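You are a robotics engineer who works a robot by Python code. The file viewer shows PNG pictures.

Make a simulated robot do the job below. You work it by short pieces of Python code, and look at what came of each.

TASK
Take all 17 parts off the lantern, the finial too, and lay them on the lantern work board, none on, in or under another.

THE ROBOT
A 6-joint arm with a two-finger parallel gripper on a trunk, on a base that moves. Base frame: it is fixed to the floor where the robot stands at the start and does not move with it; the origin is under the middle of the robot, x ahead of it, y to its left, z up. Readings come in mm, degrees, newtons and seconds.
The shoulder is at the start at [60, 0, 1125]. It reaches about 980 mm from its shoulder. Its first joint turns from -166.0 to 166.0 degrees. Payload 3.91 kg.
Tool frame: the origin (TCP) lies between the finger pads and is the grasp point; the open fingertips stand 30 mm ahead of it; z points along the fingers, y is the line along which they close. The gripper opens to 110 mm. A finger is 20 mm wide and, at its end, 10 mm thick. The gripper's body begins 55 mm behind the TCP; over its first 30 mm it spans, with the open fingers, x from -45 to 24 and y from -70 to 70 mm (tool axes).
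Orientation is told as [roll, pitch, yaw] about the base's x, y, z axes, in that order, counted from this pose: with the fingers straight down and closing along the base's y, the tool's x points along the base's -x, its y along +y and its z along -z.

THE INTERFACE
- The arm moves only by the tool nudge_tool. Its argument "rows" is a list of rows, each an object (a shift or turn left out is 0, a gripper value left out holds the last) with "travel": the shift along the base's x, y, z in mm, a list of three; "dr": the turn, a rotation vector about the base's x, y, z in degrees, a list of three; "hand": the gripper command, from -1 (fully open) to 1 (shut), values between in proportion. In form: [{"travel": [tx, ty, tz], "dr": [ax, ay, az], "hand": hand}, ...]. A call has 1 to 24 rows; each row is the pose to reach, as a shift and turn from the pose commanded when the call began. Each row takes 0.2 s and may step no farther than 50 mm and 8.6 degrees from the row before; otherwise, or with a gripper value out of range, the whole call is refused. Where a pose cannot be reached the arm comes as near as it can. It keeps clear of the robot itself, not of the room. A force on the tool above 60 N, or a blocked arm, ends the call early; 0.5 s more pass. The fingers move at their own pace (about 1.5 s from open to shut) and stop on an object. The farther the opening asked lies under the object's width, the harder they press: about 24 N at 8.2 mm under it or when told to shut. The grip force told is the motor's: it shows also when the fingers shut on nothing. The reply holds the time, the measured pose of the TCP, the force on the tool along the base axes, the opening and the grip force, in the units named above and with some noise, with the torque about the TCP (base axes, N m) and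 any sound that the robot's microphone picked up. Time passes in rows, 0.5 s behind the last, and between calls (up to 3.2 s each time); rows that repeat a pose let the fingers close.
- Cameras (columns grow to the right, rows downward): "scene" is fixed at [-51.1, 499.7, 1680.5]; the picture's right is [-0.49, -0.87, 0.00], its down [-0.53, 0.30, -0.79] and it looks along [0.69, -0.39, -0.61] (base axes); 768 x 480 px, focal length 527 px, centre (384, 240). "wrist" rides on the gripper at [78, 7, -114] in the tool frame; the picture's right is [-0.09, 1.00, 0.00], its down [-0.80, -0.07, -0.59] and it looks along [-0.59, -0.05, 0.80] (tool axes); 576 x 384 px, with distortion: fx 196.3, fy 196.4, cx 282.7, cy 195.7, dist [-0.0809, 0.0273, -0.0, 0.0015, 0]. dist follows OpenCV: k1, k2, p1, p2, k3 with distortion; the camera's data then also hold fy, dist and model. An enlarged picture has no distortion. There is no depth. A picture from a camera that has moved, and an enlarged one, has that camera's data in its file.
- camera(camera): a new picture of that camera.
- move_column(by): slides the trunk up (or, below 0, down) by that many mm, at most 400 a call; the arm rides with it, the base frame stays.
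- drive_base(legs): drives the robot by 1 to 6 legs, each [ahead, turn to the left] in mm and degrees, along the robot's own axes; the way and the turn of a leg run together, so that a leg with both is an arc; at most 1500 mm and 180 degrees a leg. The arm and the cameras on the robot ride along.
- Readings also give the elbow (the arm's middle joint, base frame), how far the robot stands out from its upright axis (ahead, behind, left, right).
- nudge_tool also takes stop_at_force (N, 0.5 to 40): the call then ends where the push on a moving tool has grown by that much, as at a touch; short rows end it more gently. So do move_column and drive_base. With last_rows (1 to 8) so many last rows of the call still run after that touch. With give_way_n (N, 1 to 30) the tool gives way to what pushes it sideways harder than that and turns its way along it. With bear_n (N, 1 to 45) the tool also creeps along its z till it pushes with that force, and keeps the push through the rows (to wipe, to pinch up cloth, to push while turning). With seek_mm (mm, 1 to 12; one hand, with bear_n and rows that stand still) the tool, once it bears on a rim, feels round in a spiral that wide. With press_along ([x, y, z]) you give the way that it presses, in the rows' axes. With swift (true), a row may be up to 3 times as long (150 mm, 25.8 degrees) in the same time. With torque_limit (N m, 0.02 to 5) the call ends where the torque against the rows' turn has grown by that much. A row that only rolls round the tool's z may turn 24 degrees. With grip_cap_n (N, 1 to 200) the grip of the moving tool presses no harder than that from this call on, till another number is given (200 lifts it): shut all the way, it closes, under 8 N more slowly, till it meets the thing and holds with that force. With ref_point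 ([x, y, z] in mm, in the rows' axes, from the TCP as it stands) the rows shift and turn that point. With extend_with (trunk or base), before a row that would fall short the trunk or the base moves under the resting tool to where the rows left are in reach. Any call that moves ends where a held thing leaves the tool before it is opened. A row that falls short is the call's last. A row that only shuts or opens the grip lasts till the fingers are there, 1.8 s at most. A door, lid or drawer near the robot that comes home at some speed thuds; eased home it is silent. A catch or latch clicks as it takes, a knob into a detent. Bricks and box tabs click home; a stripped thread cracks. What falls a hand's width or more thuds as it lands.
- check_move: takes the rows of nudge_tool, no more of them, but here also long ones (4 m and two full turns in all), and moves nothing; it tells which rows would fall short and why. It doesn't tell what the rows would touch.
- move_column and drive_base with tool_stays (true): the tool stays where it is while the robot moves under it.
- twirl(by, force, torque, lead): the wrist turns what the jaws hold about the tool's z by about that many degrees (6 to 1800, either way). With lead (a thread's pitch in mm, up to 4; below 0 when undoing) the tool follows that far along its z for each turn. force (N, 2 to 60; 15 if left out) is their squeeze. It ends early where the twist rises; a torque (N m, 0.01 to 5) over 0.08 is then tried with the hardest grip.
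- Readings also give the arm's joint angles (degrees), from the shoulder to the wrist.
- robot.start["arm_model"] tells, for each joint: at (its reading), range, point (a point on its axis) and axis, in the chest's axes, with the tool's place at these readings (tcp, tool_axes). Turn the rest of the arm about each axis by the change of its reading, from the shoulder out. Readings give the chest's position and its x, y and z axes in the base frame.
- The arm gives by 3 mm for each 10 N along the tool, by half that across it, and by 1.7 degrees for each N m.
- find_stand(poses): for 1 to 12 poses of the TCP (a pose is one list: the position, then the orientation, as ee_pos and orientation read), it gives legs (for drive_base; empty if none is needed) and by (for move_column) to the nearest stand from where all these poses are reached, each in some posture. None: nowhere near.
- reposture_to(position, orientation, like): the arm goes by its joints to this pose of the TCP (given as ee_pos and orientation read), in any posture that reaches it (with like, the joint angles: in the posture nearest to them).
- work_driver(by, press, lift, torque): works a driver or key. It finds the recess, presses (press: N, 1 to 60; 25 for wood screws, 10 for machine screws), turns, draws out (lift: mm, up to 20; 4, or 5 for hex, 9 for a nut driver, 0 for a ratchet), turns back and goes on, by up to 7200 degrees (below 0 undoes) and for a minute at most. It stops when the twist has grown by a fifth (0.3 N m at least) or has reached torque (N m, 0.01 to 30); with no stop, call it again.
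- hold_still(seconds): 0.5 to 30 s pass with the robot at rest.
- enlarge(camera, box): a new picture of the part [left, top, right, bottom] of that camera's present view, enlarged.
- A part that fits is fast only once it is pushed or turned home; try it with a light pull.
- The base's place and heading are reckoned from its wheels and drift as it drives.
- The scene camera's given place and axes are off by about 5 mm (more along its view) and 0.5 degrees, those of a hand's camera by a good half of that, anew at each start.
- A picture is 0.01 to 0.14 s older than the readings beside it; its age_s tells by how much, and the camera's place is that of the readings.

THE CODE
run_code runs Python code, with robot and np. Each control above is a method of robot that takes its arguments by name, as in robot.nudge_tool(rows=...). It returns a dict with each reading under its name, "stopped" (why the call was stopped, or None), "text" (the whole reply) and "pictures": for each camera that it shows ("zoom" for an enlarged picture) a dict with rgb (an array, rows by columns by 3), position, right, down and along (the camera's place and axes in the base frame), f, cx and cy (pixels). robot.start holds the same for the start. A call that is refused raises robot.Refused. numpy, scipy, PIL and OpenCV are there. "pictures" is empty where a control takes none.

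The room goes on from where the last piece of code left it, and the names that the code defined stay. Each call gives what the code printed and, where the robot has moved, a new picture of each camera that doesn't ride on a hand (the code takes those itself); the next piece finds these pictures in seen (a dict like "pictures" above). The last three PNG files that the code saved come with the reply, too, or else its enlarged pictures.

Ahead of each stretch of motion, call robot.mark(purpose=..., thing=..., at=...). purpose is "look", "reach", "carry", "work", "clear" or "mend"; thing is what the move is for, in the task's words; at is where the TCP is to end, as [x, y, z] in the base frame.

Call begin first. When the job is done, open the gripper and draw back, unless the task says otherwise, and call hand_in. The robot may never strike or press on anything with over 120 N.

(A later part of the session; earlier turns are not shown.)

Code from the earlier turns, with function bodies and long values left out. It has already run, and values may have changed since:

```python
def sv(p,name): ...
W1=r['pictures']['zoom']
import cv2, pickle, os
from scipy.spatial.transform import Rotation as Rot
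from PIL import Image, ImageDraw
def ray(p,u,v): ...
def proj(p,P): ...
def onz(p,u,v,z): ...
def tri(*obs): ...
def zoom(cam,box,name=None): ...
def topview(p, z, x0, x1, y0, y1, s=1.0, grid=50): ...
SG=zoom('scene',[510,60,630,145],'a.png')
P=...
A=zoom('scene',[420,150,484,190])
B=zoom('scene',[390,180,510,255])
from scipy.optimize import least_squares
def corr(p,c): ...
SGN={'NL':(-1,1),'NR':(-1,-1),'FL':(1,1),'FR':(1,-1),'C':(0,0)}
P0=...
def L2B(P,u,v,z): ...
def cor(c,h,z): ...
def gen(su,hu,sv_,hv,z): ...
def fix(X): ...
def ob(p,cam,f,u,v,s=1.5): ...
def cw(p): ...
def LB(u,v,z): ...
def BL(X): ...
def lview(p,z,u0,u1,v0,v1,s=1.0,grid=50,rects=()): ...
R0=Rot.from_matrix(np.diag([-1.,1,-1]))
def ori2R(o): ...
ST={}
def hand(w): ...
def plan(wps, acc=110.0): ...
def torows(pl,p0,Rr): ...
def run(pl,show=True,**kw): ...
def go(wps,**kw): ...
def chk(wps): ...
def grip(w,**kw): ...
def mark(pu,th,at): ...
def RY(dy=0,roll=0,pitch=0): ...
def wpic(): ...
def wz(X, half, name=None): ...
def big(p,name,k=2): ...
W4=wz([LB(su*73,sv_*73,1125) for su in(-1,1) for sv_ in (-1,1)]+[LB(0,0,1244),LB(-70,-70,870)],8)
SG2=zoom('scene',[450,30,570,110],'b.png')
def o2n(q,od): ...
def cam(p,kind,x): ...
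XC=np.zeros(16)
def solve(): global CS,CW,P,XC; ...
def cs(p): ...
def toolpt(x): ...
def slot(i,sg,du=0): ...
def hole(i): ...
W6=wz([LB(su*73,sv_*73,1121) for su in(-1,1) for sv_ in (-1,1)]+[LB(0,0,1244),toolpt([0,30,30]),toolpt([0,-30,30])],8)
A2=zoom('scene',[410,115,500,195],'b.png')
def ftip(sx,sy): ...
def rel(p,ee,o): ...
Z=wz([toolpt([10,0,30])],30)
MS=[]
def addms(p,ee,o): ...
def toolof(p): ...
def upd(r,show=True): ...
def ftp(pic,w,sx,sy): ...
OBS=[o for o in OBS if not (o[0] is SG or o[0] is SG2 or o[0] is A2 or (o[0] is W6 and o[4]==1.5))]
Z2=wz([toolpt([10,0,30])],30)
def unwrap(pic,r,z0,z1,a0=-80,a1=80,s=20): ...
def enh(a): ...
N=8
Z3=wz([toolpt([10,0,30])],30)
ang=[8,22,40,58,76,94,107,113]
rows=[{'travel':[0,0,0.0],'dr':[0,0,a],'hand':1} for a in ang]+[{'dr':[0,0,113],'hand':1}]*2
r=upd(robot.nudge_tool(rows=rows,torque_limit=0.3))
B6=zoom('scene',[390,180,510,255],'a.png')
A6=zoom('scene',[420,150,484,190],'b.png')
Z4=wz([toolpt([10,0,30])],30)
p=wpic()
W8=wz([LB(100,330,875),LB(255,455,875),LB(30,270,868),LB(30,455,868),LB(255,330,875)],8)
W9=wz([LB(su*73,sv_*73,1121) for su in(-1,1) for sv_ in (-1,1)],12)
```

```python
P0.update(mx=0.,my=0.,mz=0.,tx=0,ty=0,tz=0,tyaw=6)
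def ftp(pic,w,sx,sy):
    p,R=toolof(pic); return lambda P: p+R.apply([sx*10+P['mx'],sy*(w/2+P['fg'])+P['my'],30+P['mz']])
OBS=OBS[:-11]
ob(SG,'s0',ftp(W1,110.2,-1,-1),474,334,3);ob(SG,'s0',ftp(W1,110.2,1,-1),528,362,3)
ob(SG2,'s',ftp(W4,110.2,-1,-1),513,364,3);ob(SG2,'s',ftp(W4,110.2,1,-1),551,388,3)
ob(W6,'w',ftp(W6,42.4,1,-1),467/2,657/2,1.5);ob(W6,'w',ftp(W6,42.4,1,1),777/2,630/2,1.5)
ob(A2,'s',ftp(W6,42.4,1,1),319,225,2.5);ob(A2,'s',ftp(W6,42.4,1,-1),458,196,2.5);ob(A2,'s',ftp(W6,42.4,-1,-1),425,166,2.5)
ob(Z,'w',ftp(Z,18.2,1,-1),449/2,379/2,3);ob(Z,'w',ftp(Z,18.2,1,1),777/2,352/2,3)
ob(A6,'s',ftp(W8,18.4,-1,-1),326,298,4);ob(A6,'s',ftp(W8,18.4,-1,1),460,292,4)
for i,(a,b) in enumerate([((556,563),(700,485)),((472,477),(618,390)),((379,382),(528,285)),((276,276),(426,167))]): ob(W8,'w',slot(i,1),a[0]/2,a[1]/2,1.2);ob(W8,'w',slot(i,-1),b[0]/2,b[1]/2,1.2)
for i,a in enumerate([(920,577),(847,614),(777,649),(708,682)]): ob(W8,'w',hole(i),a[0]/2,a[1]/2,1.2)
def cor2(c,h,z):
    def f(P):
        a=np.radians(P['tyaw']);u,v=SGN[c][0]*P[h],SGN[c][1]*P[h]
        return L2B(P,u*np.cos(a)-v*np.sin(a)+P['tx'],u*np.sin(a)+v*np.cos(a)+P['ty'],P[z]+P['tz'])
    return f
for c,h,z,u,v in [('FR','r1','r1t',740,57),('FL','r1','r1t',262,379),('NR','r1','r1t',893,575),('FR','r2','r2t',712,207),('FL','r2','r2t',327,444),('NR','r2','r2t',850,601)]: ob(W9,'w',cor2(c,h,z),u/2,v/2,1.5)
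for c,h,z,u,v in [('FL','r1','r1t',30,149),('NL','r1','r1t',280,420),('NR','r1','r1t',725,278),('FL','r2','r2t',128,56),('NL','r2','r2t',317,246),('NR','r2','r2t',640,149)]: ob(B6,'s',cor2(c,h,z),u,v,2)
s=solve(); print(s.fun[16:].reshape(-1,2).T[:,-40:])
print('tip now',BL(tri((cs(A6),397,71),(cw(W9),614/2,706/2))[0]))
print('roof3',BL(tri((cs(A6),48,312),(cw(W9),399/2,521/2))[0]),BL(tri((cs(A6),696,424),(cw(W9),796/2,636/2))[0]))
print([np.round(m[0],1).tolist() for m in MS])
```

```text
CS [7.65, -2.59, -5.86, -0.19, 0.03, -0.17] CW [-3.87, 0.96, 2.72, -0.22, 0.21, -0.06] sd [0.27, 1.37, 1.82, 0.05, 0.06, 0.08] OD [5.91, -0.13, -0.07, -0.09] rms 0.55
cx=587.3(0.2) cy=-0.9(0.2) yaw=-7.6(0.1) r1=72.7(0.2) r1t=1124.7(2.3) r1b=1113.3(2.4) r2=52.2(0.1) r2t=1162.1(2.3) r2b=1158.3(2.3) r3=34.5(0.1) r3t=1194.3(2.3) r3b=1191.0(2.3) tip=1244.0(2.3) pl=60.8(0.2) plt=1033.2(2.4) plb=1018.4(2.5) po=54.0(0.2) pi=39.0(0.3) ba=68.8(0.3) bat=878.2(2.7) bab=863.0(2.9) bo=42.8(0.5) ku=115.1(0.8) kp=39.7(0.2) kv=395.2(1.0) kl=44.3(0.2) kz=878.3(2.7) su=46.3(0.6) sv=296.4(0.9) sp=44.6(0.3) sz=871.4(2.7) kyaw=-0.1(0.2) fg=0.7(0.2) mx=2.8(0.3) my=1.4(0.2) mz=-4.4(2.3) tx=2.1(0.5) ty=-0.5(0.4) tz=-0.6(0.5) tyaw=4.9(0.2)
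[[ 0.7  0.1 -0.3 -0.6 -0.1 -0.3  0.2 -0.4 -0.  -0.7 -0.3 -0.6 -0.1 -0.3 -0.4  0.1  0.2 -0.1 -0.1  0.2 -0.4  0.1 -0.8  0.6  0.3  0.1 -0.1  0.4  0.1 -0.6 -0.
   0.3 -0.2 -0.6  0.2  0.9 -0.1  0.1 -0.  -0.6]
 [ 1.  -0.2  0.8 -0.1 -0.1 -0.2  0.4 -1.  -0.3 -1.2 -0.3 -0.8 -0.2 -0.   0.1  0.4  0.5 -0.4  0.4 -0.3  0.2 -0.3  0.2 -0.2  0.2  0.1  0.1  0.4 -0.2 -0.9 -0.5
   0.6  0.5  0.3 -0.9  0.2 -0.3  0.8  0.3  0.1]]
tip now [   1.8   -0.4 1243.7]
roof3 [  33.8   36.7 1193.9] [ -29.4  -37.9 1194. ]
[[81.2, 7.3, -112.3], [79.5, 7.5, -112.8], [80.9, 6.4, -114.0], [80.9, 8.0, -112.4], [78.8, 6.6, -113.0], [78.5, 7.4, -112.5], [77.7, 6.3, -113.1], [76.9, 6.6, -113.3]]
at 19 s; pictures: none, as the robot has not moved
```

```python
_solve_prior={'mz':(0.5,0.3)}
def solve():
    global P,CS,CW,XC
    keys=[k for k in P0 if k!='zero']
    def res(x):
        P=dict(zip(keys,x[16:]));P['zero']=0
        r=[x[:3]/[4,4,6],x[3:6]/0.4,x[6:9]/2.5,x[9:12]/0.25,x[12:16]/[8,8,1.5,1]]
        cache={}
        for p,c,f,uv,s in OBS:
            if id(p) not in cache: cache[id(p)]=cam(p,c,x)
            r.append((proj(cache[id(p)],f(P))[0]-uv)/s)
        r.append([(P[k]-m)/sd for k,(m,sd) in _solve_prior.items()])
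        return np.concatenate(r)
    s=least_squares(res,np.r_[XC,[P.get(k,P0[k]) for k in keys]])
    sd=np.sqrt(np.diag(np.linalg.pinv(s.jac.T@s.jac)))
    XC=s.x[:16];CS,CW=s.x[:6],s.x[6:12];P=dict(zip(keys,s.x[16:]));P['zero']=0
    print('CS',np.round(CS,2).tolist(),'CW',np.round(CW,2).tolist(),'OD',np.round(XC[12:],2).tolist(),'rms %.2f'%np.sqrt(np.mean(s.fun**2)))
    print(' '.join('%s=%.1f(%.1f)'%(k,P[k],e) for k,e in zip(keys,sd[16:])))
    s.r=s.fun[16:len(s.fun)-len(_solve_prior)].reshape(-1,2).T
    return s
s=solve()
def tooltrue(p):
    q,R=toolof(p);return q+R.apply([P['mx'],P['my'],P['mz']]),R
def upd(r,show=True):
    p=wpic();addms(p,r['ee_pos'],r['orientation']);ST['pic']=p
    ST['r']=r; ST['p'],ST['R']=tooltrue(p); ST['w']=r['grip_width']
    o=(Rot.from_euler('z',-P['yaw'],degrees=True)*ST['R']*R0.inv()).as_euler('xyz',degrees=True)
    if show: print('t',r['time'],'L',BL(ST['p']),'(d',np.array(r['ee_pos'])-ST['p'],') o',o,'F',r['wrist_force'],r.get('mean force',''),'T',r['ft_torque'],'w',r['grip_width'],'g',r['gripper_force'],'stop',r['stopped'], [l for l in r['text'].split('\n') if any(k in l.lower() for k in ('sound','heard','short','thud','click'))])
    return r
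upd(ST['r']);MS.pop()
def spin(total,travel,w,first=None,**kw):
    st=[8,16]+[23]*int((abs(total)-48)//23+1)+[16,8];a=np.cumsum(st);a=a/a[-1]
    ax=-ST['R'].apply([0,0,1.]) if kw.pop('toolaxis',False) else np.array([0,0,1.])
    rows=([first] if first else [])+[{'travel':[float(x) for x in np.array(travel)*f],'dr':[float(x) for x in ax*total*f],'hand':hand(w)} for f in a]
    ST['cmdw']=w
    return upd(robot.nudge_tool(rows=rows,**kw))
mark('work','finial',LB(1,-0.3,1237))
spin(-320,LB(1,-0.3,1237)-ST['p'],30,first={'hand':hand(30)})
grip(0)
r=spin(320,[0,0,2.0],0,torque_limit=0.3)
B7=zoom('scene',[390,180,510,255],'a.png'); A7=zoom('scene',[420,150,484,190],'b.png')
Z5=wz([toolpt([10,0,30])],30); big(Z5,'c.png')
```

```text
CS [7.37, 0.48, -3.37, -0.23, 0.03, -0.15] CW [-3.87, -1.82, 6.39, -0.22, 0.2, -0.05] OD [5.77, -0.17, -0.06, -0.06] rms 0.57
cx=587.3(0.2) cy=-0.8(0.2) yaw=-7.6(0.1) r1=72.8(0.2) r1t=1119.9(0.6) r1b=1108.5(0.6) r2=52.2(0.1) r2t=1157.3(0.5) r2b=1153.5(0.6) r3=34.5(0.1) r3t=1189.6(0.5) r3b=1186.3(0.7) tip=1239.3(0.6) pl=60.9(0.2) plt=1028.3(0.7) plb=1013.4(0.9) po=54.0(0.2) pi=39.1(0.3) ba=68.9(0.3) bat=873.0(1.3) bab=857.8(1.7) bo=42.9(0.5) ku=115.2(0.8) kp=39.7(0.2) kv=395.6(1.0) kl=44.4(0.2) kz=873.2(1.3) su=46.3(0.6) sv=296.7(0.9) sp=44.6(0.3) sz=866.3(1.3) kyaw=-0.1(0.2) fg=0.7(0.2) mx=2.8(0.3) my=1.4(0.2) mz=0.4(0.3) tx=2.1(0.5) ty=-0.5(0.4) tz=-0.6(0.5) tyaw=4.9(0.2)
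t 19.3 L [   0.9   -0.3 1238.2] (d [1.  0.4 0.1] ) o [  0.1  -0.2 162.2] F [-0.7, -0.8, -4.0] [-0.1, -0.38, -3.79] T [-0.01, 0.01, 0.03] w 18.4 g 23.9 stop None []
t 23.4 L [   0.7   -1.4 1237. ] (d [1.4 1.6 0.4] ) o [  -0.1   -0.2 -157.9] F [0.1, 0.6, -0.4]  T [0.03, 0.03, -0.01] w 30.3 g 0.1 stop None []
t 24.2 L [   0.9   -1.4 1237. ] (d [1.4 1.5 0.4] ) o [  -0.1   -0.2 -157.9] F [1.6, -0.4, 0.2] [0.0, -0.28, 0.11] T [-0.06, -0.01, 0.03] w 18.3 g 24.0 stop None []
t 30.9 L [   0.5    0.1 1237.4] (d [ 1.8 -0.4  1.1] ) o [  0.1  -0.3 162.1] F [1.3, -0.6, 0.7]  T [0.0, -0.01, -0.03] w 18.4 g 24.8 stop None []
at 31 s; pictures: scene, a.png, b.png, c.png
```

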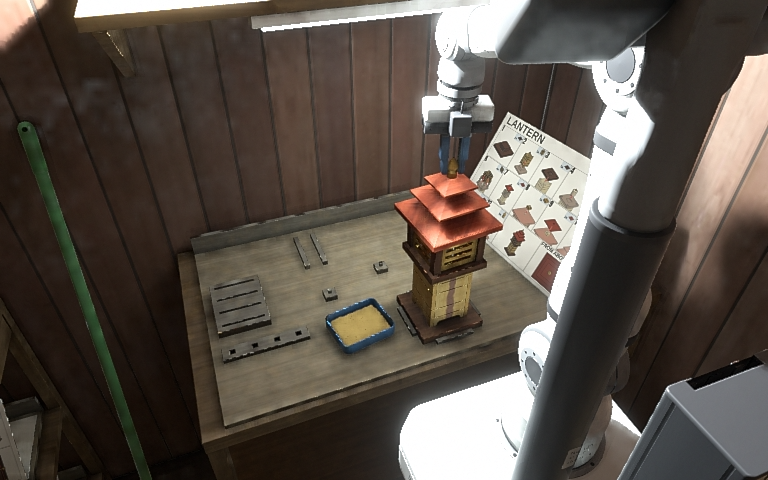

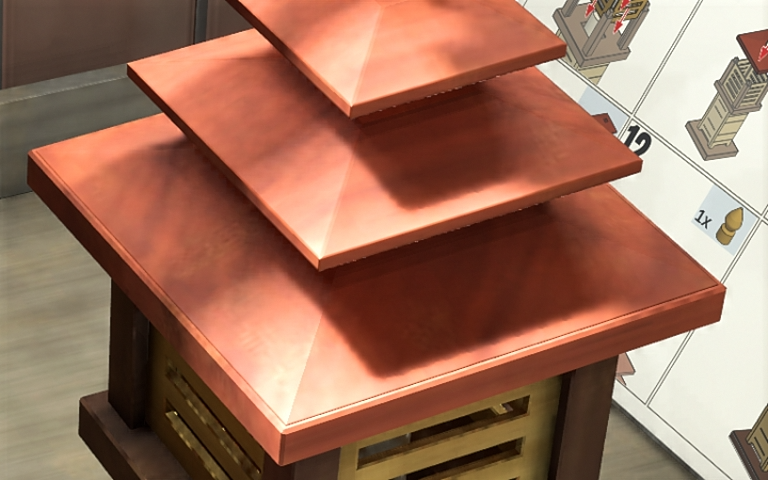

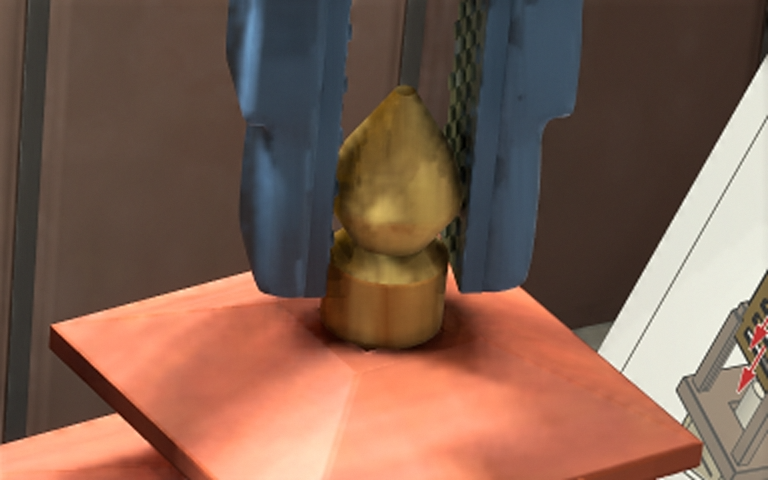

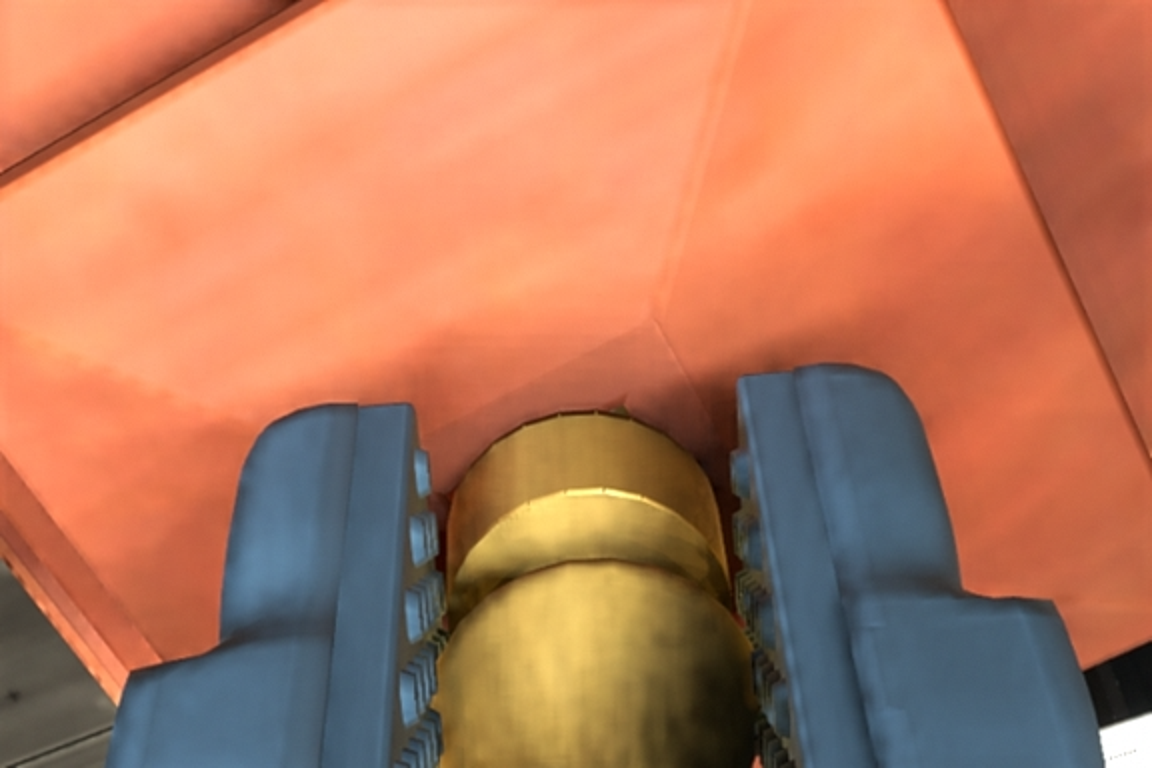

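```python
def crop(p,x,y,w,h,k): return cv2.resize(p['rgb'][y:y+h,x:x+w],None,fx=k,fy=k,interpolation=cv2.INTER_CUBIC)
def enh(a,s=20,g0=900):
    g=cv2.cvtColor(a,cv2.COLOR_RGB2GRAY).astype(float)+3;g=cv2.GaussianBlur(g,(0,0),1.5)/cv2.GaussianBlur(g,(0,0),s);return np.clip(128+(g-1)*g0,0,255).astype(np.uint8)
a=[crop(A,310,60,160,290,3),crop(A6,307,55,160,290,3),crop(A7,313,75,160,290,3)]
Image.fromarray(np.hstack(a)).save('a.png')
Image.fromarray(np.hstack([enh(x) for x in a])).save('b.png')
b=[crop(Z4,205,155,180,180,4),crop(Z5,205,200,180,180,4)]
Image.fromarray(np.hstack([enh(x) for x in b])).save('c.png')
```

```text
at 31 s; pictures: a.png, b.png, c.png
```

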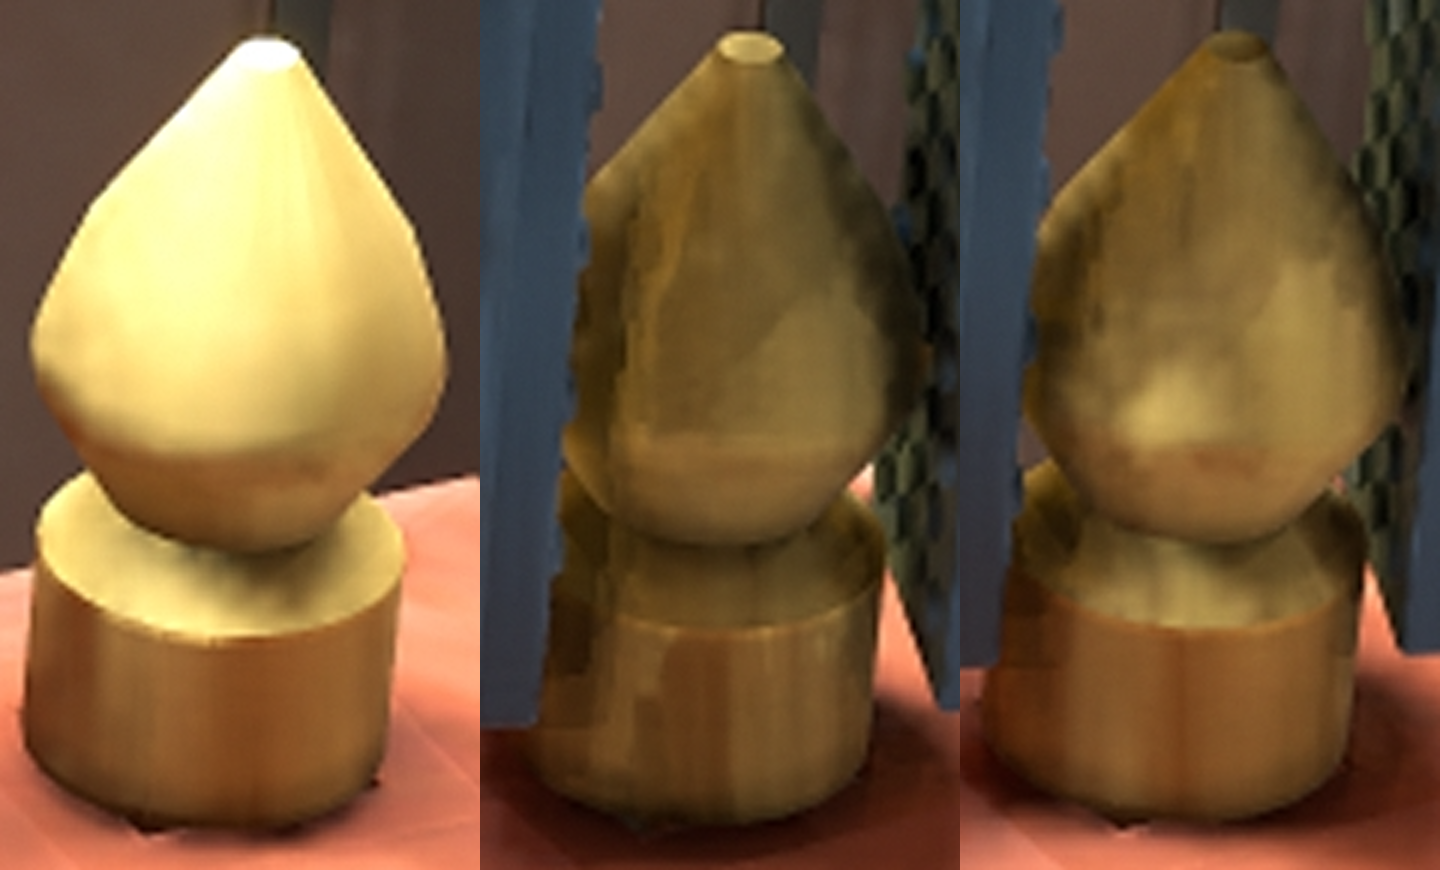

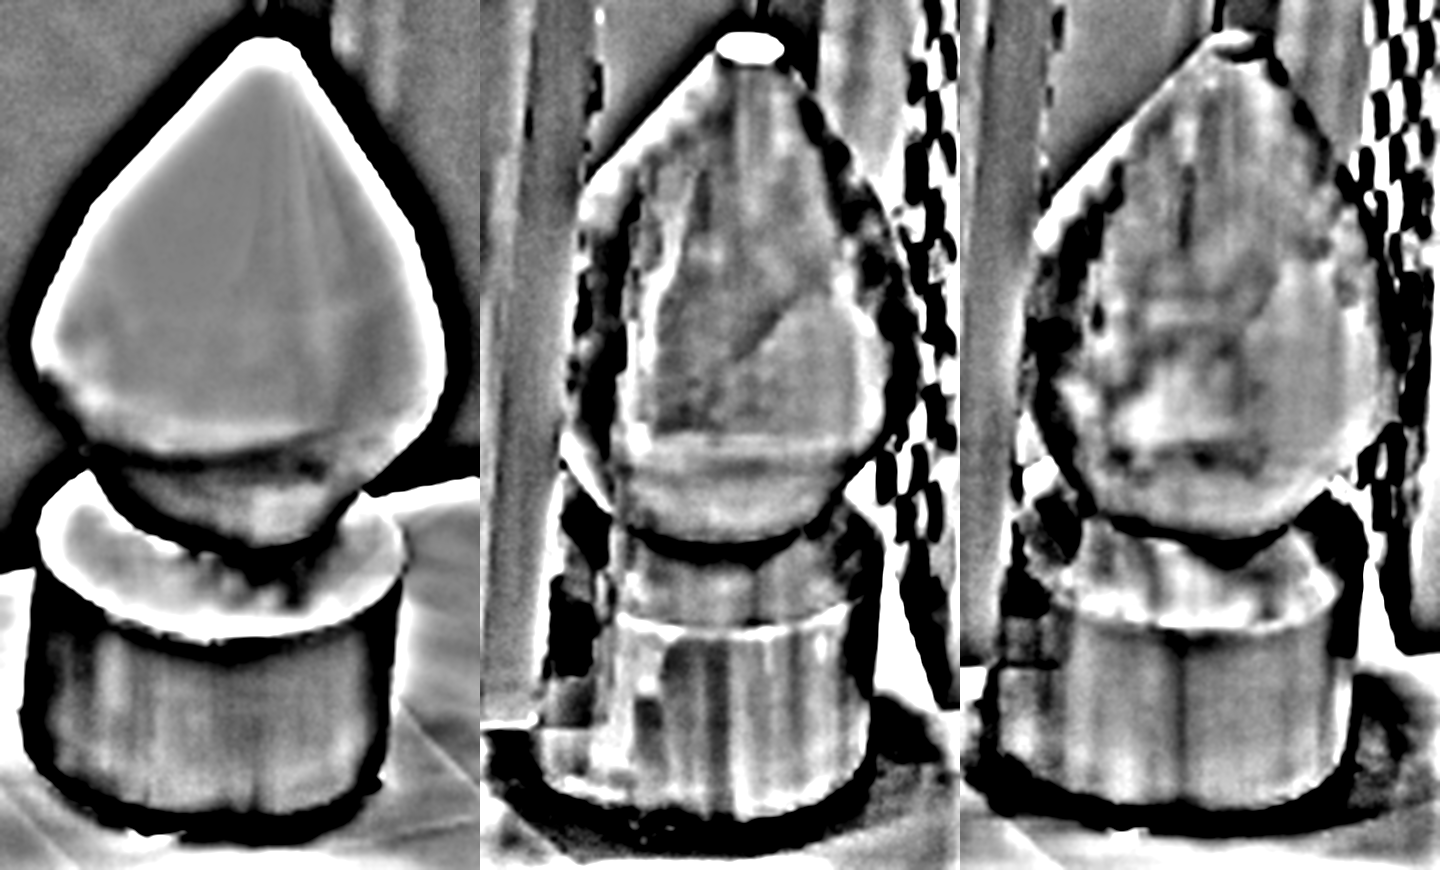

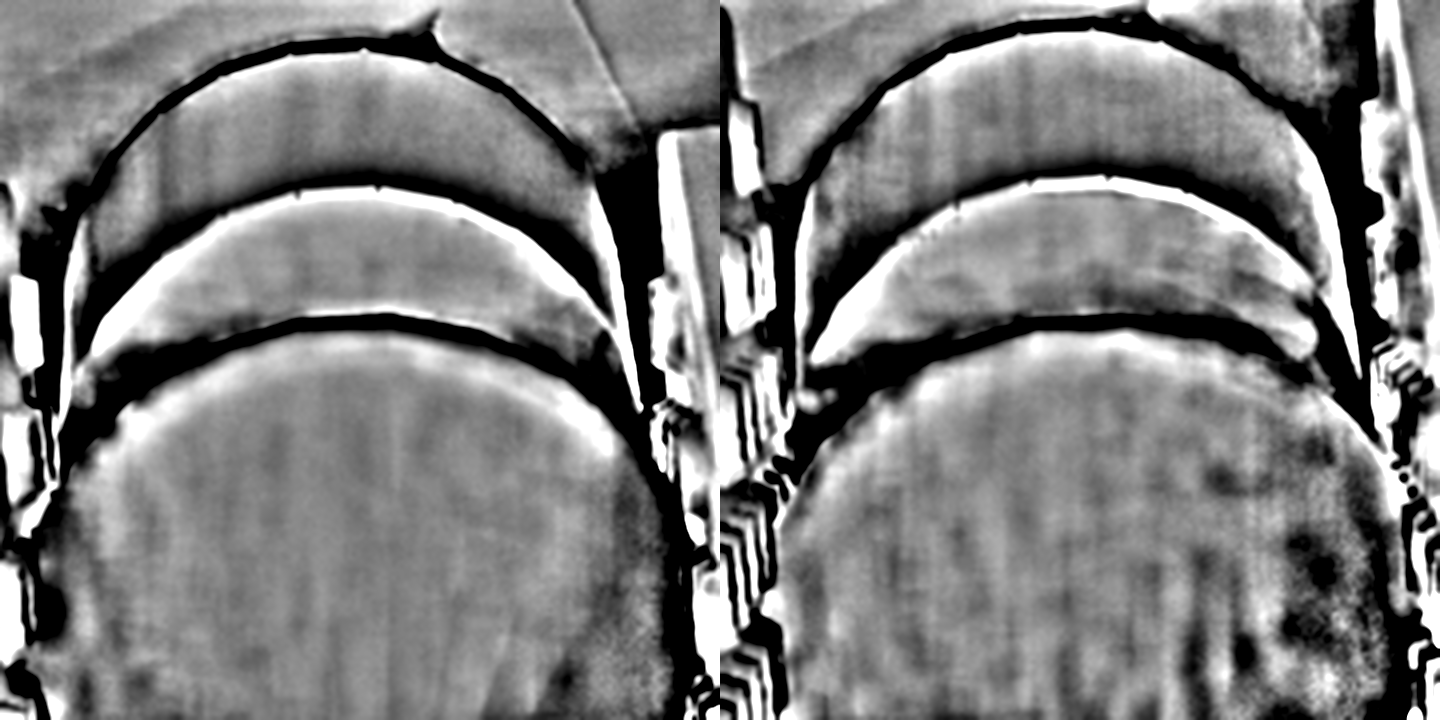

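```python
mark('work','finial',ST['p']+[0,0,5])
r=upd(robot.nudge_tool(rows=[{'travel':[0,0,z],'hand':1} for z in (1.5,3,4.5,4.5,4.5)],stop_at_force=3))
A8=zoom('scene',[420,150,484,190],'b.png'); B8=zoom('scene',[390,180,510,255],'a.png')
```

```text
t 31.9 L [   0.2    0.1 1237.5] (d [ 1.9 -0.5  1. ] ) o [  0.2  -0.3 162.2] F [1.2, -1.0, -0.1]  T [0.0, 0.02, 0.0] w 18.4 g 23.3 stop stopped in row 2: the force on the tool changed by as much as was asked; the commanded pose now lies on the row's line, as far along as the tool got []
at 32 s; pictures: scene, b.png, a.png
```

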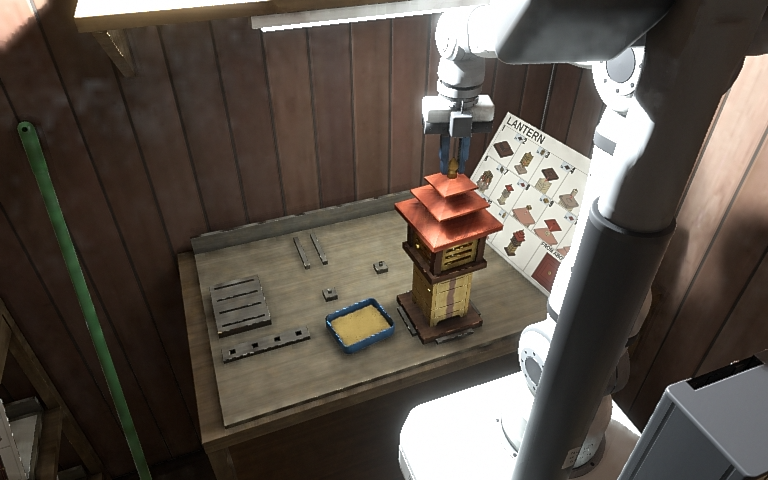

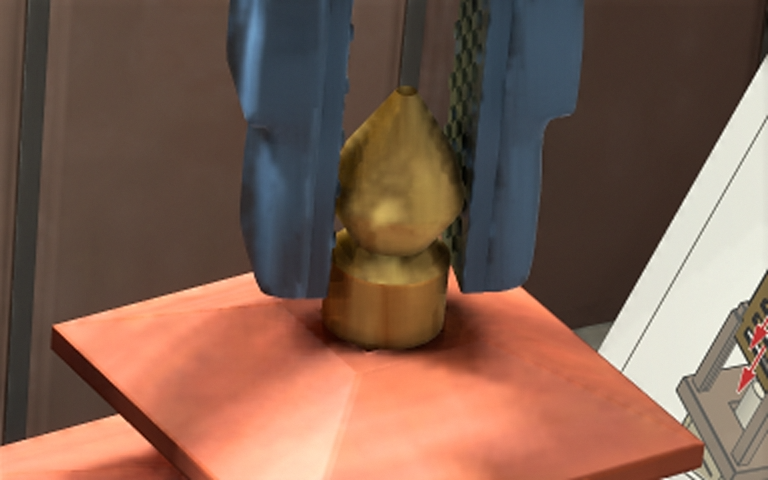

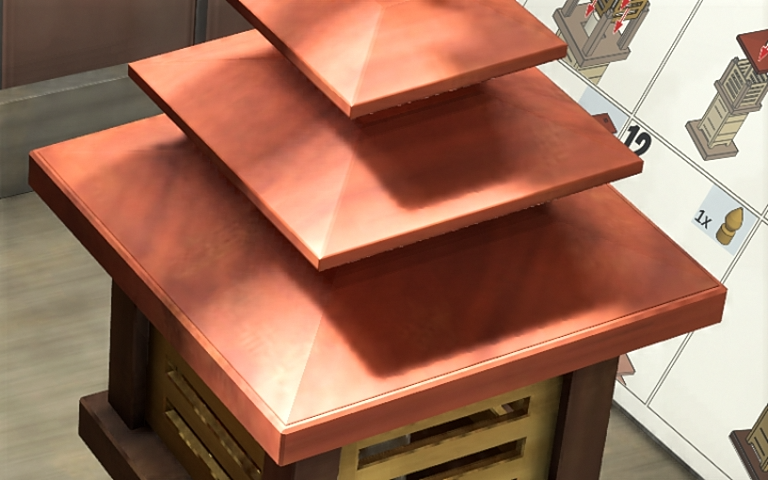

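```python
Fb=zoom('wrist',[270,155,306,185]); big(Fb,'a.png')
mark('work','finial',ST['p'])
r=upd(robot.nudge_tool(rows=[{'dr':[0,0,a],'hand':1} for a in (1.5,3,4.5,6,7.3)],torque_limit=0.09))
Fa=zoom('wrist',[270,155,306,185]); big(Fa,'b.png')
B9=zoom('scene',[390,180,510,255],'c.png')
```

```text
t 33.4 L [   2.3   -1.1 1237.2] (d [0.5 0.7 1.2] ) o [  0.2  -0.4 169.1] F [0.8, -0.4, -2.6]  T [-0.04, -0.02, -0.04] w 18.4 g 24.3 stop None []
at 33 s; pictures: scene, a.png, b.png, c.png
```

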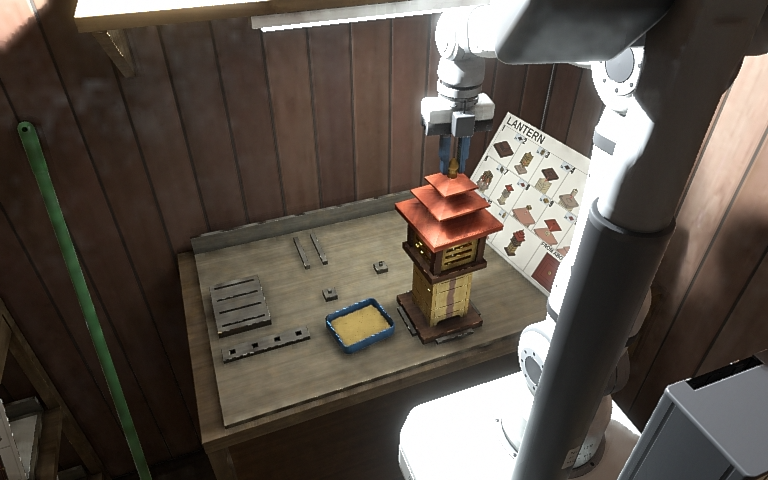

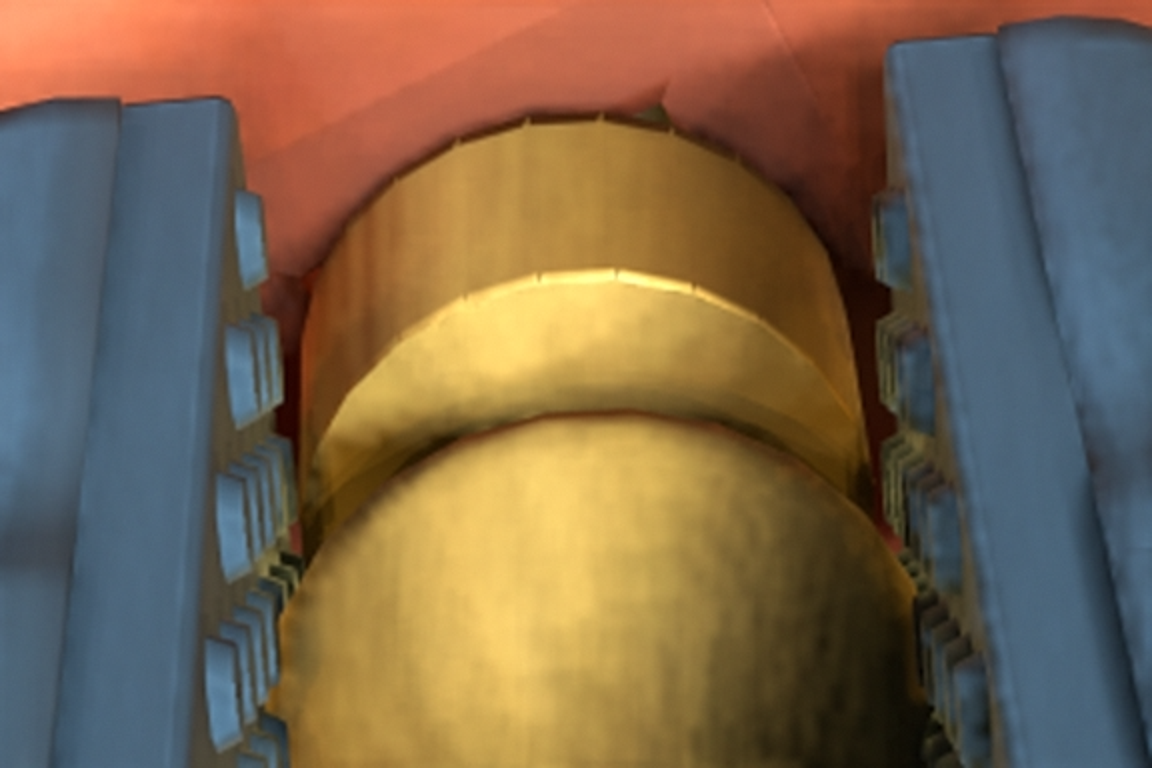

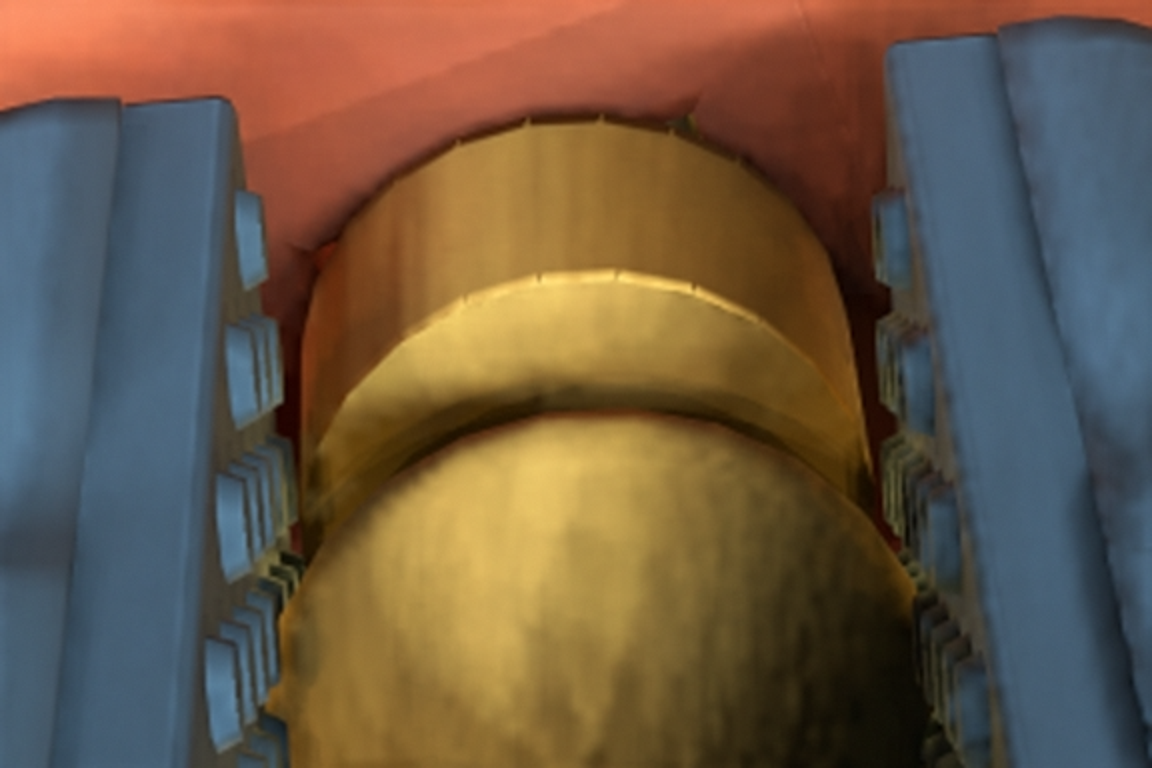

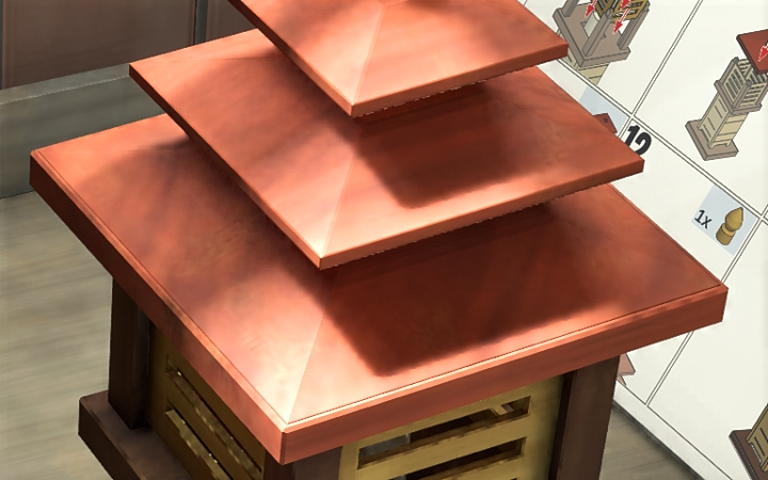

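```python
def upd(r,show=True):
    p=wpic();addms(p,r['ee_pos'],r['orientation']);ST['pic']=p
    ST['r']=r; q,R=tooltrue(p); ST['pc']=q; ST['p']=(q+np.array(r['ee_pos']))/2; ST['R']=Rot.concatenate([R,ori2R(r['orientation'])]).mean(); ST['w']=r['grip_width']
    o=(Rot.from_euler('z',-P['yaw'],degrees=True)*ST['R']*R0.inv()).as_euler('xyz',degrees=True)
    if show: print('t',r['time'],'L',BL(ST['p']),'(d',np.array(r['ee_pos'])-q,') o',o,'F',r['wrist_force'],r.get('mean force',''),'T',r['ft_torque'],'w',r['grip_width'],'g',r['gripper_force'],'stop',r['stopped'], [l for l in r['text'].split('\n') if any(k in l.lower() for k in ('sound','heard','short','thud','click','crack'))])
    return r
upd(ST['r']);MS.pop()
mark('work','finial',LB(0,0,1237))
r=spin(-327,LB(-0.5,0,1237)-ST['p'],40,first={'hand':hand(40)})
F1=zoom('wrist',[262,148,316,190]); big(F1,'a.png'); A9=zoom('scene',[420,150,484,190],'b.png');B9=zoom('scene',[390,180,510,255],'c.png')
```

```text
t 33.4 L [   2.5   -0.7 1237.8] (d [0.5 0.7 1.2] ) o [  0.2  -0.4 169.1] F [0.8, -0.4, -2.6]  T [-0.04, -0.02, -0.04] w 18.4 g 24.3 stop None []
t 38.1 L [  -0.3   -1.1 1238.7] (d [1.8 1.  1.1] ) o [  -0.1   -0.2 -157.6] F [-0.6, 0.4, 0.6]  T [0.0, -0.01, 0.05] w 39.9 g 0.0 stop None []
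at 38 s; pictures: scene, a.png, b.png, c.png
```

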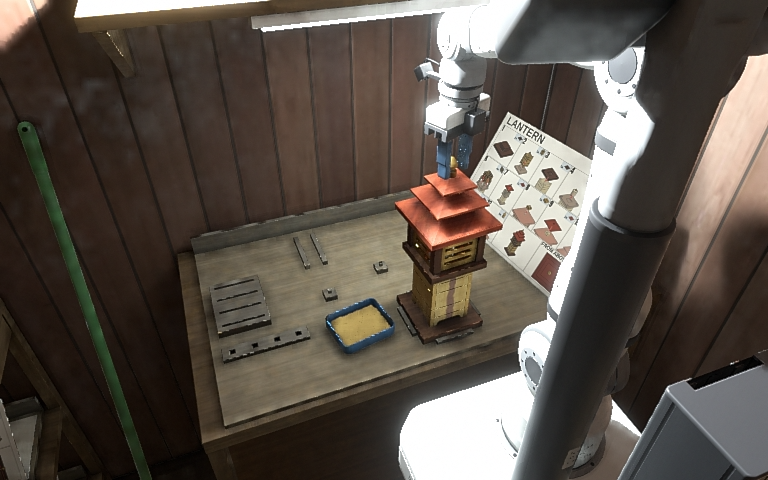

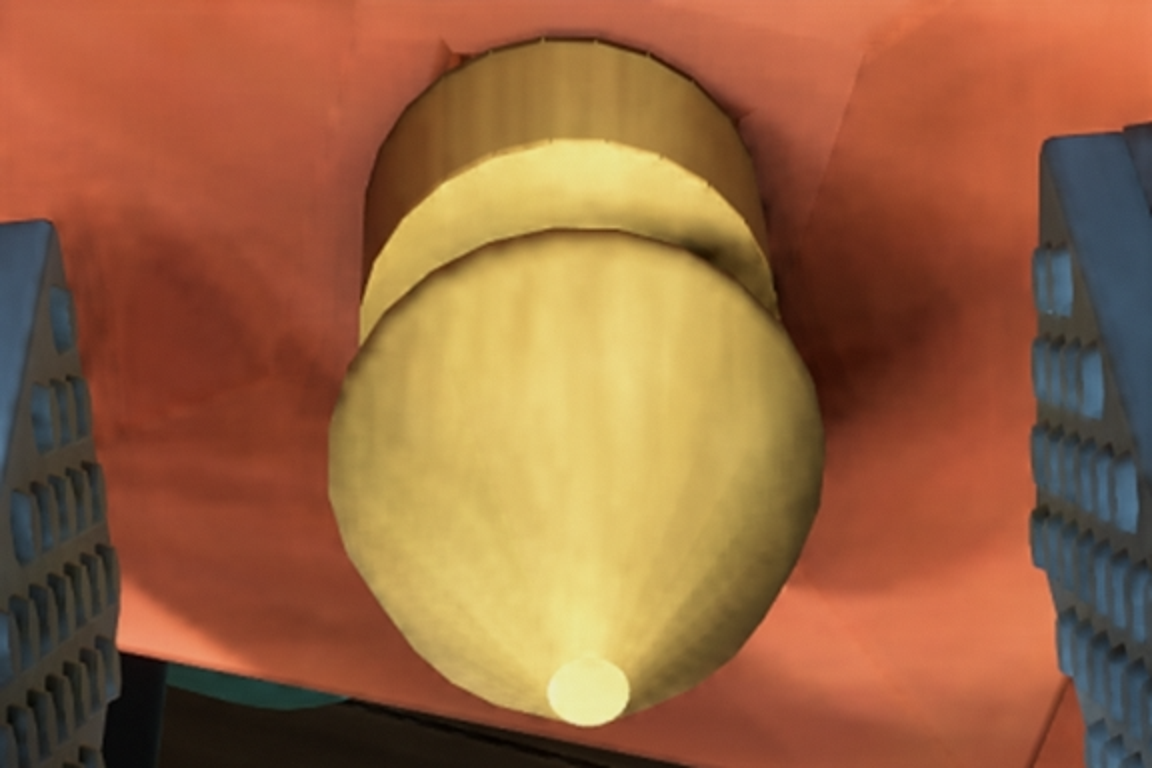

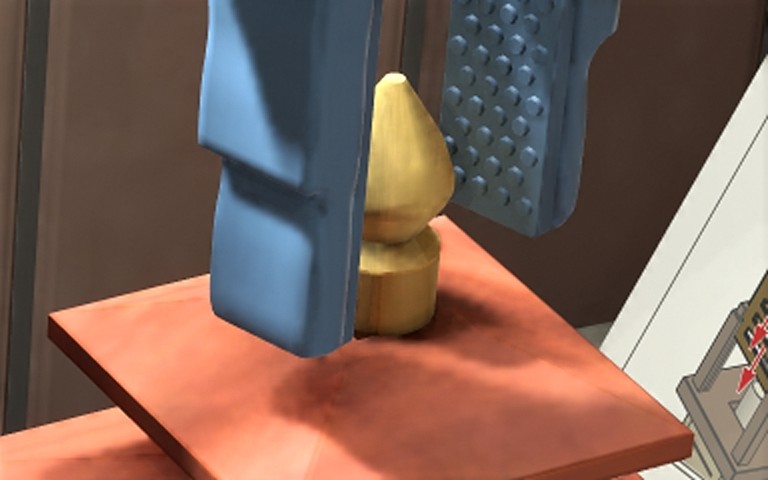

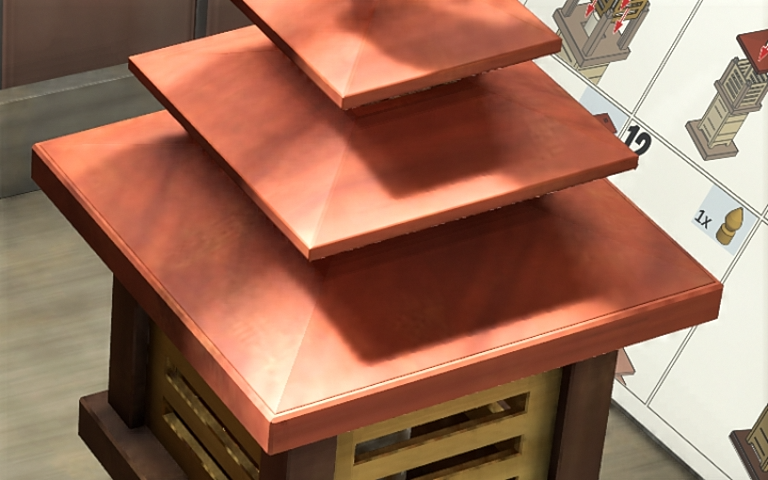

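```python
print(proj(cs(A9),[toolpt([sx*10,sy*(ST['w']/2+P['fg']),30]) for sx in (1,-1) for sy in (1,-1)]))
def toolray(pic,u,v,z):
    q,R=tooltrue(pic);o,d=ray(cw(pic),u,v);o=R.inv().apply(o-q);d=R.inv().apply(d);return o+d*(z-o[2])/d[2]
print('tip in F1',[toolray(F1,588/2,692/2,z) for z in (-2,0,2)], 'base',[toolray(F1,566/2,38/2,z) for z in (36,38,40)])
X,e=tri((cs(A9),393,78),(cw(F1),588/2,692/2));print(BL(X),e)
print('base Z2',[toolray(Z2,585/2,356/2,z) for z in (36,38)],'Z4',[toolray(Z4,585/2,332/2,z) for z in (36,38)],'Z5',[toolray(Z5,585/2,412/2,z) for z in (36,38)])
print(BL(onz(cs(A),400,77,P['tip'])),BL(onz(cs(A6),397,71,P['tip'])),BL(onz(cs(A7),404,91,P['tip'])),BL(onz(cs(A9),393,78,P['tip'])))
print(ST['r']['text'])
```

```text
[[428.1 186.3]
 [244.1 285.5]
 [533.4 235.6]
 [349.6 337.3]]
tip in F1 [array([ 5.4,  0.6, -2. ]), array([4.1, 0.5, 0. ]), array([2.8, 0.5, 2. ])] base [array([13.5,  1.3, 36. ]), array([12.6,  1.3, 38. ]), array([11.7,  1.3, 40. ])]
[   2.5   -0.7 1237.4] [0.2, 0.2]
base Z2 [array([ 9.1,  0.6, 36. ]), array([ 8.2,  0.6, 38. ])] Z4 [array([10.7,  0.7, 36. ]), array([ 9.8,  0.7, 38. ])] Z5 [array([ 5.4,  0.4, 36. ]), array([ 4.4,  0.4, 38. ])]
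[  -0.6    0.2 1239.3] [   1.1   -0.3 1239.3] [  -4.4    1.5 1239.3] [  -0.5    1.2 1239.3]
time: 38.1
ee_pos: [587.7, -1.4, 1239.3]
orientation: [-0.1, -0.1, -165.4]
wrist_force: [-0.6, 0.4, 0.6]
ft_torque: [0.0, -0.01, 0.05]
grip_width: 39.9
gripper_force: 0.0
joint angles: [-0.2, -4.3, 0.0, 113.0, 0.0, 71.5, 156.8]
elbow: [227.9, 52.2, 1524.9]
joints allow a turn about the tool's z of: [10.0, -330.0]
trunk travel left (down, up): [-550.0, 60.0]
robot x, y, heading: [160.8, 61.6, -8.7]
stands out: [530.0, 260.0, 263.0, 263.0]
chest position: [163.3, 62.6, 1123.9]
chest axes: [[0.9886, -0.1504, -0.0001], [0.1504, 0.9886, 0.0], [0.0, 0.0, 1.0]]
at 38 s; pictures: none, as the robot has not moved
```

```python
def phase(pic,pts,z,r=8.8,extra=()):
    X=np.array([toolray(pic,u/2,v/2,z)[:2] for u,v in pts])
    c=least_squares(lambda c:np.linalg.norm(X-c,axis=1)-r,[0,0]).x
    q,R=tooltrue(pic)
    def wa(x):
        d=R.apply([*(x-c),0]);return np.degrees(np.arctan2(d[1],d[0]))-P['yaw']
    a=np.array([wa(x) for x in X]);print('c',c,'ang',a,'mod',a%15,'extra',[round(wa(toolray(pic,u/2,v/2,z)[:2]),1) for u,v in extra])
phase(Fb,[(394,178),(457,143),(528,120),(602,115),(674,129),(738,157)],37,extra=[(660,103),(667,83)])
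phase(Fa,[(394,178),(458,143),(528,120),(602,115),(674,129),(738,157)],37,extra=[(688,117),(698,97)])
phase(F1,[(406,108),(447,72),(494,50),(545,38),(597,39),(649,53),(697,81),(736,121)],38.5,extra=[(445,40),(748,112)])
def roofyaw(pic,FL,NL,NR):
    X=[BL(onz(cs(pic),*p,P['r1t'])) for p in (FL,NL,NR)];d=X[1]-X[2];e=X[0]-X[1]
    print('yaw',round(np.degrees(np.arctan2(-d[0],d[1])),1),round(np.degrees(np.arctan2(e[1],e[0])),1),'c',(X[0]+X[2])/2)
roofyaw(B,(41,133),(249,416),(720,298));roofyaw(B,(29,152),(281,432),(726,288));roofyaw(B,(31,152),(283,432),(728,288));roofyaw(B,(32,146),(271,421),(722,283))
big(zoom('wrist',[276,146,302,164]),'a.png')
```

```text
c [-3.8 -0.2] ang [ 19.4   4.1 -11.5 -26.9 -42.2 -57.1] mod [4.4 4.1 3.5 3.1 2.8 2.9] extra [np.float64(-37.7), np.float64(-37.8)]
c [-3.8 -0.2] ang [ 26.4  10.9  -4.6 -19.9 -35.2 -50.1] mod [11.4 10.9 10.4 10.1  9.8  9.9] extra [np.float64(-36.9), np.float64(-37.0)]
c [3.7 0.6] ang [ 69.7  53.7  38.8  23.9   9.1  -6.4 -22.8 -39.7] mod [9.7 8.7 8.8 8.9 9.1 8.6 7.2 5.3] extra [np.float64(49.1), np.float64(-39.2)]
yaw -0.2 -0.3 c [   0.2    0.2 1119.9]
yaw 4.9 4.5 c [  -2.1    1.8 1119.9]
yaw 4.9 4.5 c [  -2.3    1.3 1119.9]
yaw 3.8 3.6 c [   0.5    0.7 1119.9]
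at 38 s; pictures: a.png
```

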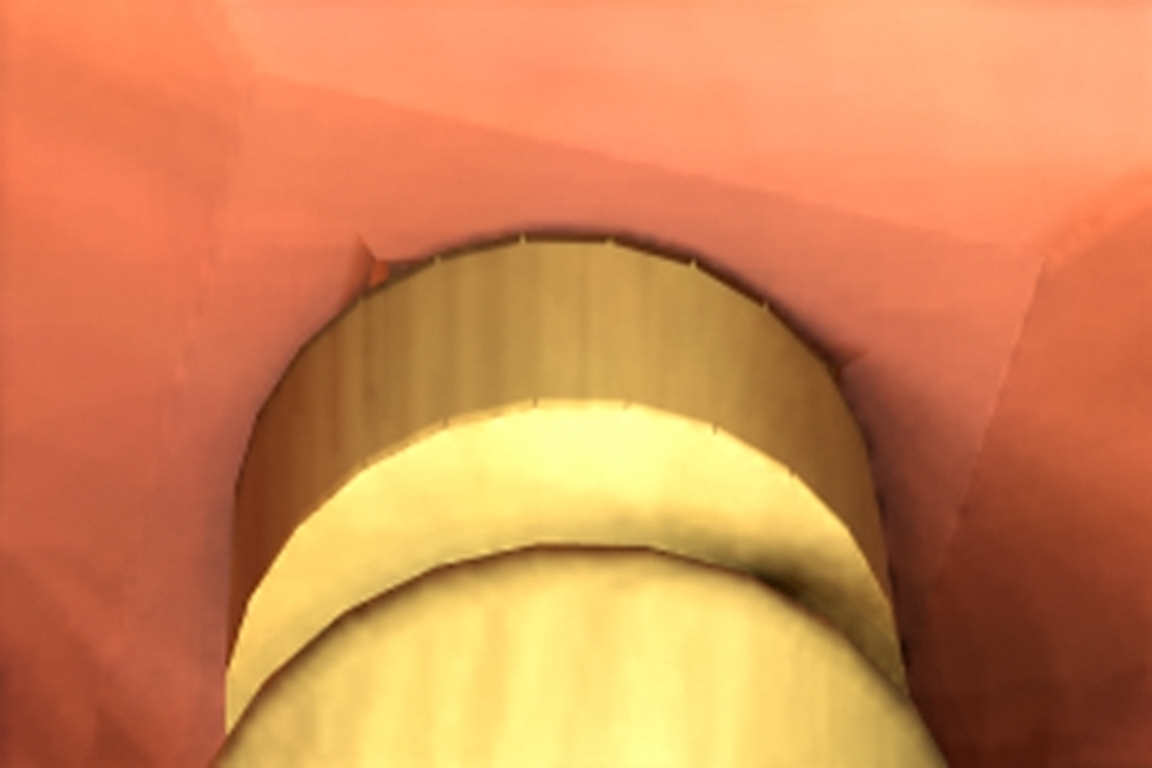

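```python
d=ST['R'].apply([3.4,0.6,0])+[0,0,-2.0]
mark('work','finial',ST['p']+d)
upd(robot.nudge_tool(rows=[{'travel':[float(x) for x in d],'hand':hand(26)},{'travel':[float(x) for x in d],'hand':1},{'travel':[float(x) for x in d],'hand':1}])); ST['cmdw']=0
G0=zoom('wrist',[270,148,306,178]); big(G0,'a.png')
N=12
r=upd(robot.nudge_tool(rows=[{'travel':[0,0,min(2.0,0.7*(i+1))],'dr':[0,0,3.0*(i+1)],'hand':1} for i in range(N)],torque_limit=0.1))
G1=zoom('wrist',[270,148,306,178]); big(G1,'b.png')
B9=zoom('scene',[390,180,510,255],'c.png')
```

```text
t 39.0 L [   2.6   -0.  1235.4] (d [ 2.5  1.8 -1.3] ) o [  -0.1   -0.2 -157.7] F [0.8, -0.8, 0.3] [0.23, -0.52, 0.08] T [0.01, 0.01, 0.02] w 18.1 g 24.2 stop None []
t 40.8 L [   2.7    0.5 1235.5] (d [ 1.7  0.7 -1.4] ) o [  -0.1   -0.3 -147. ] F [0.9, 0.1, 1.5]  T [0.06, -0.01, 0.03] w 18.1 g 24.3 stop stopped in row 5: the torque grew by the amount asked; the commanded pose is now the measured one []
at 41 s; pictures: scene, a.png, b.png, c.png
```

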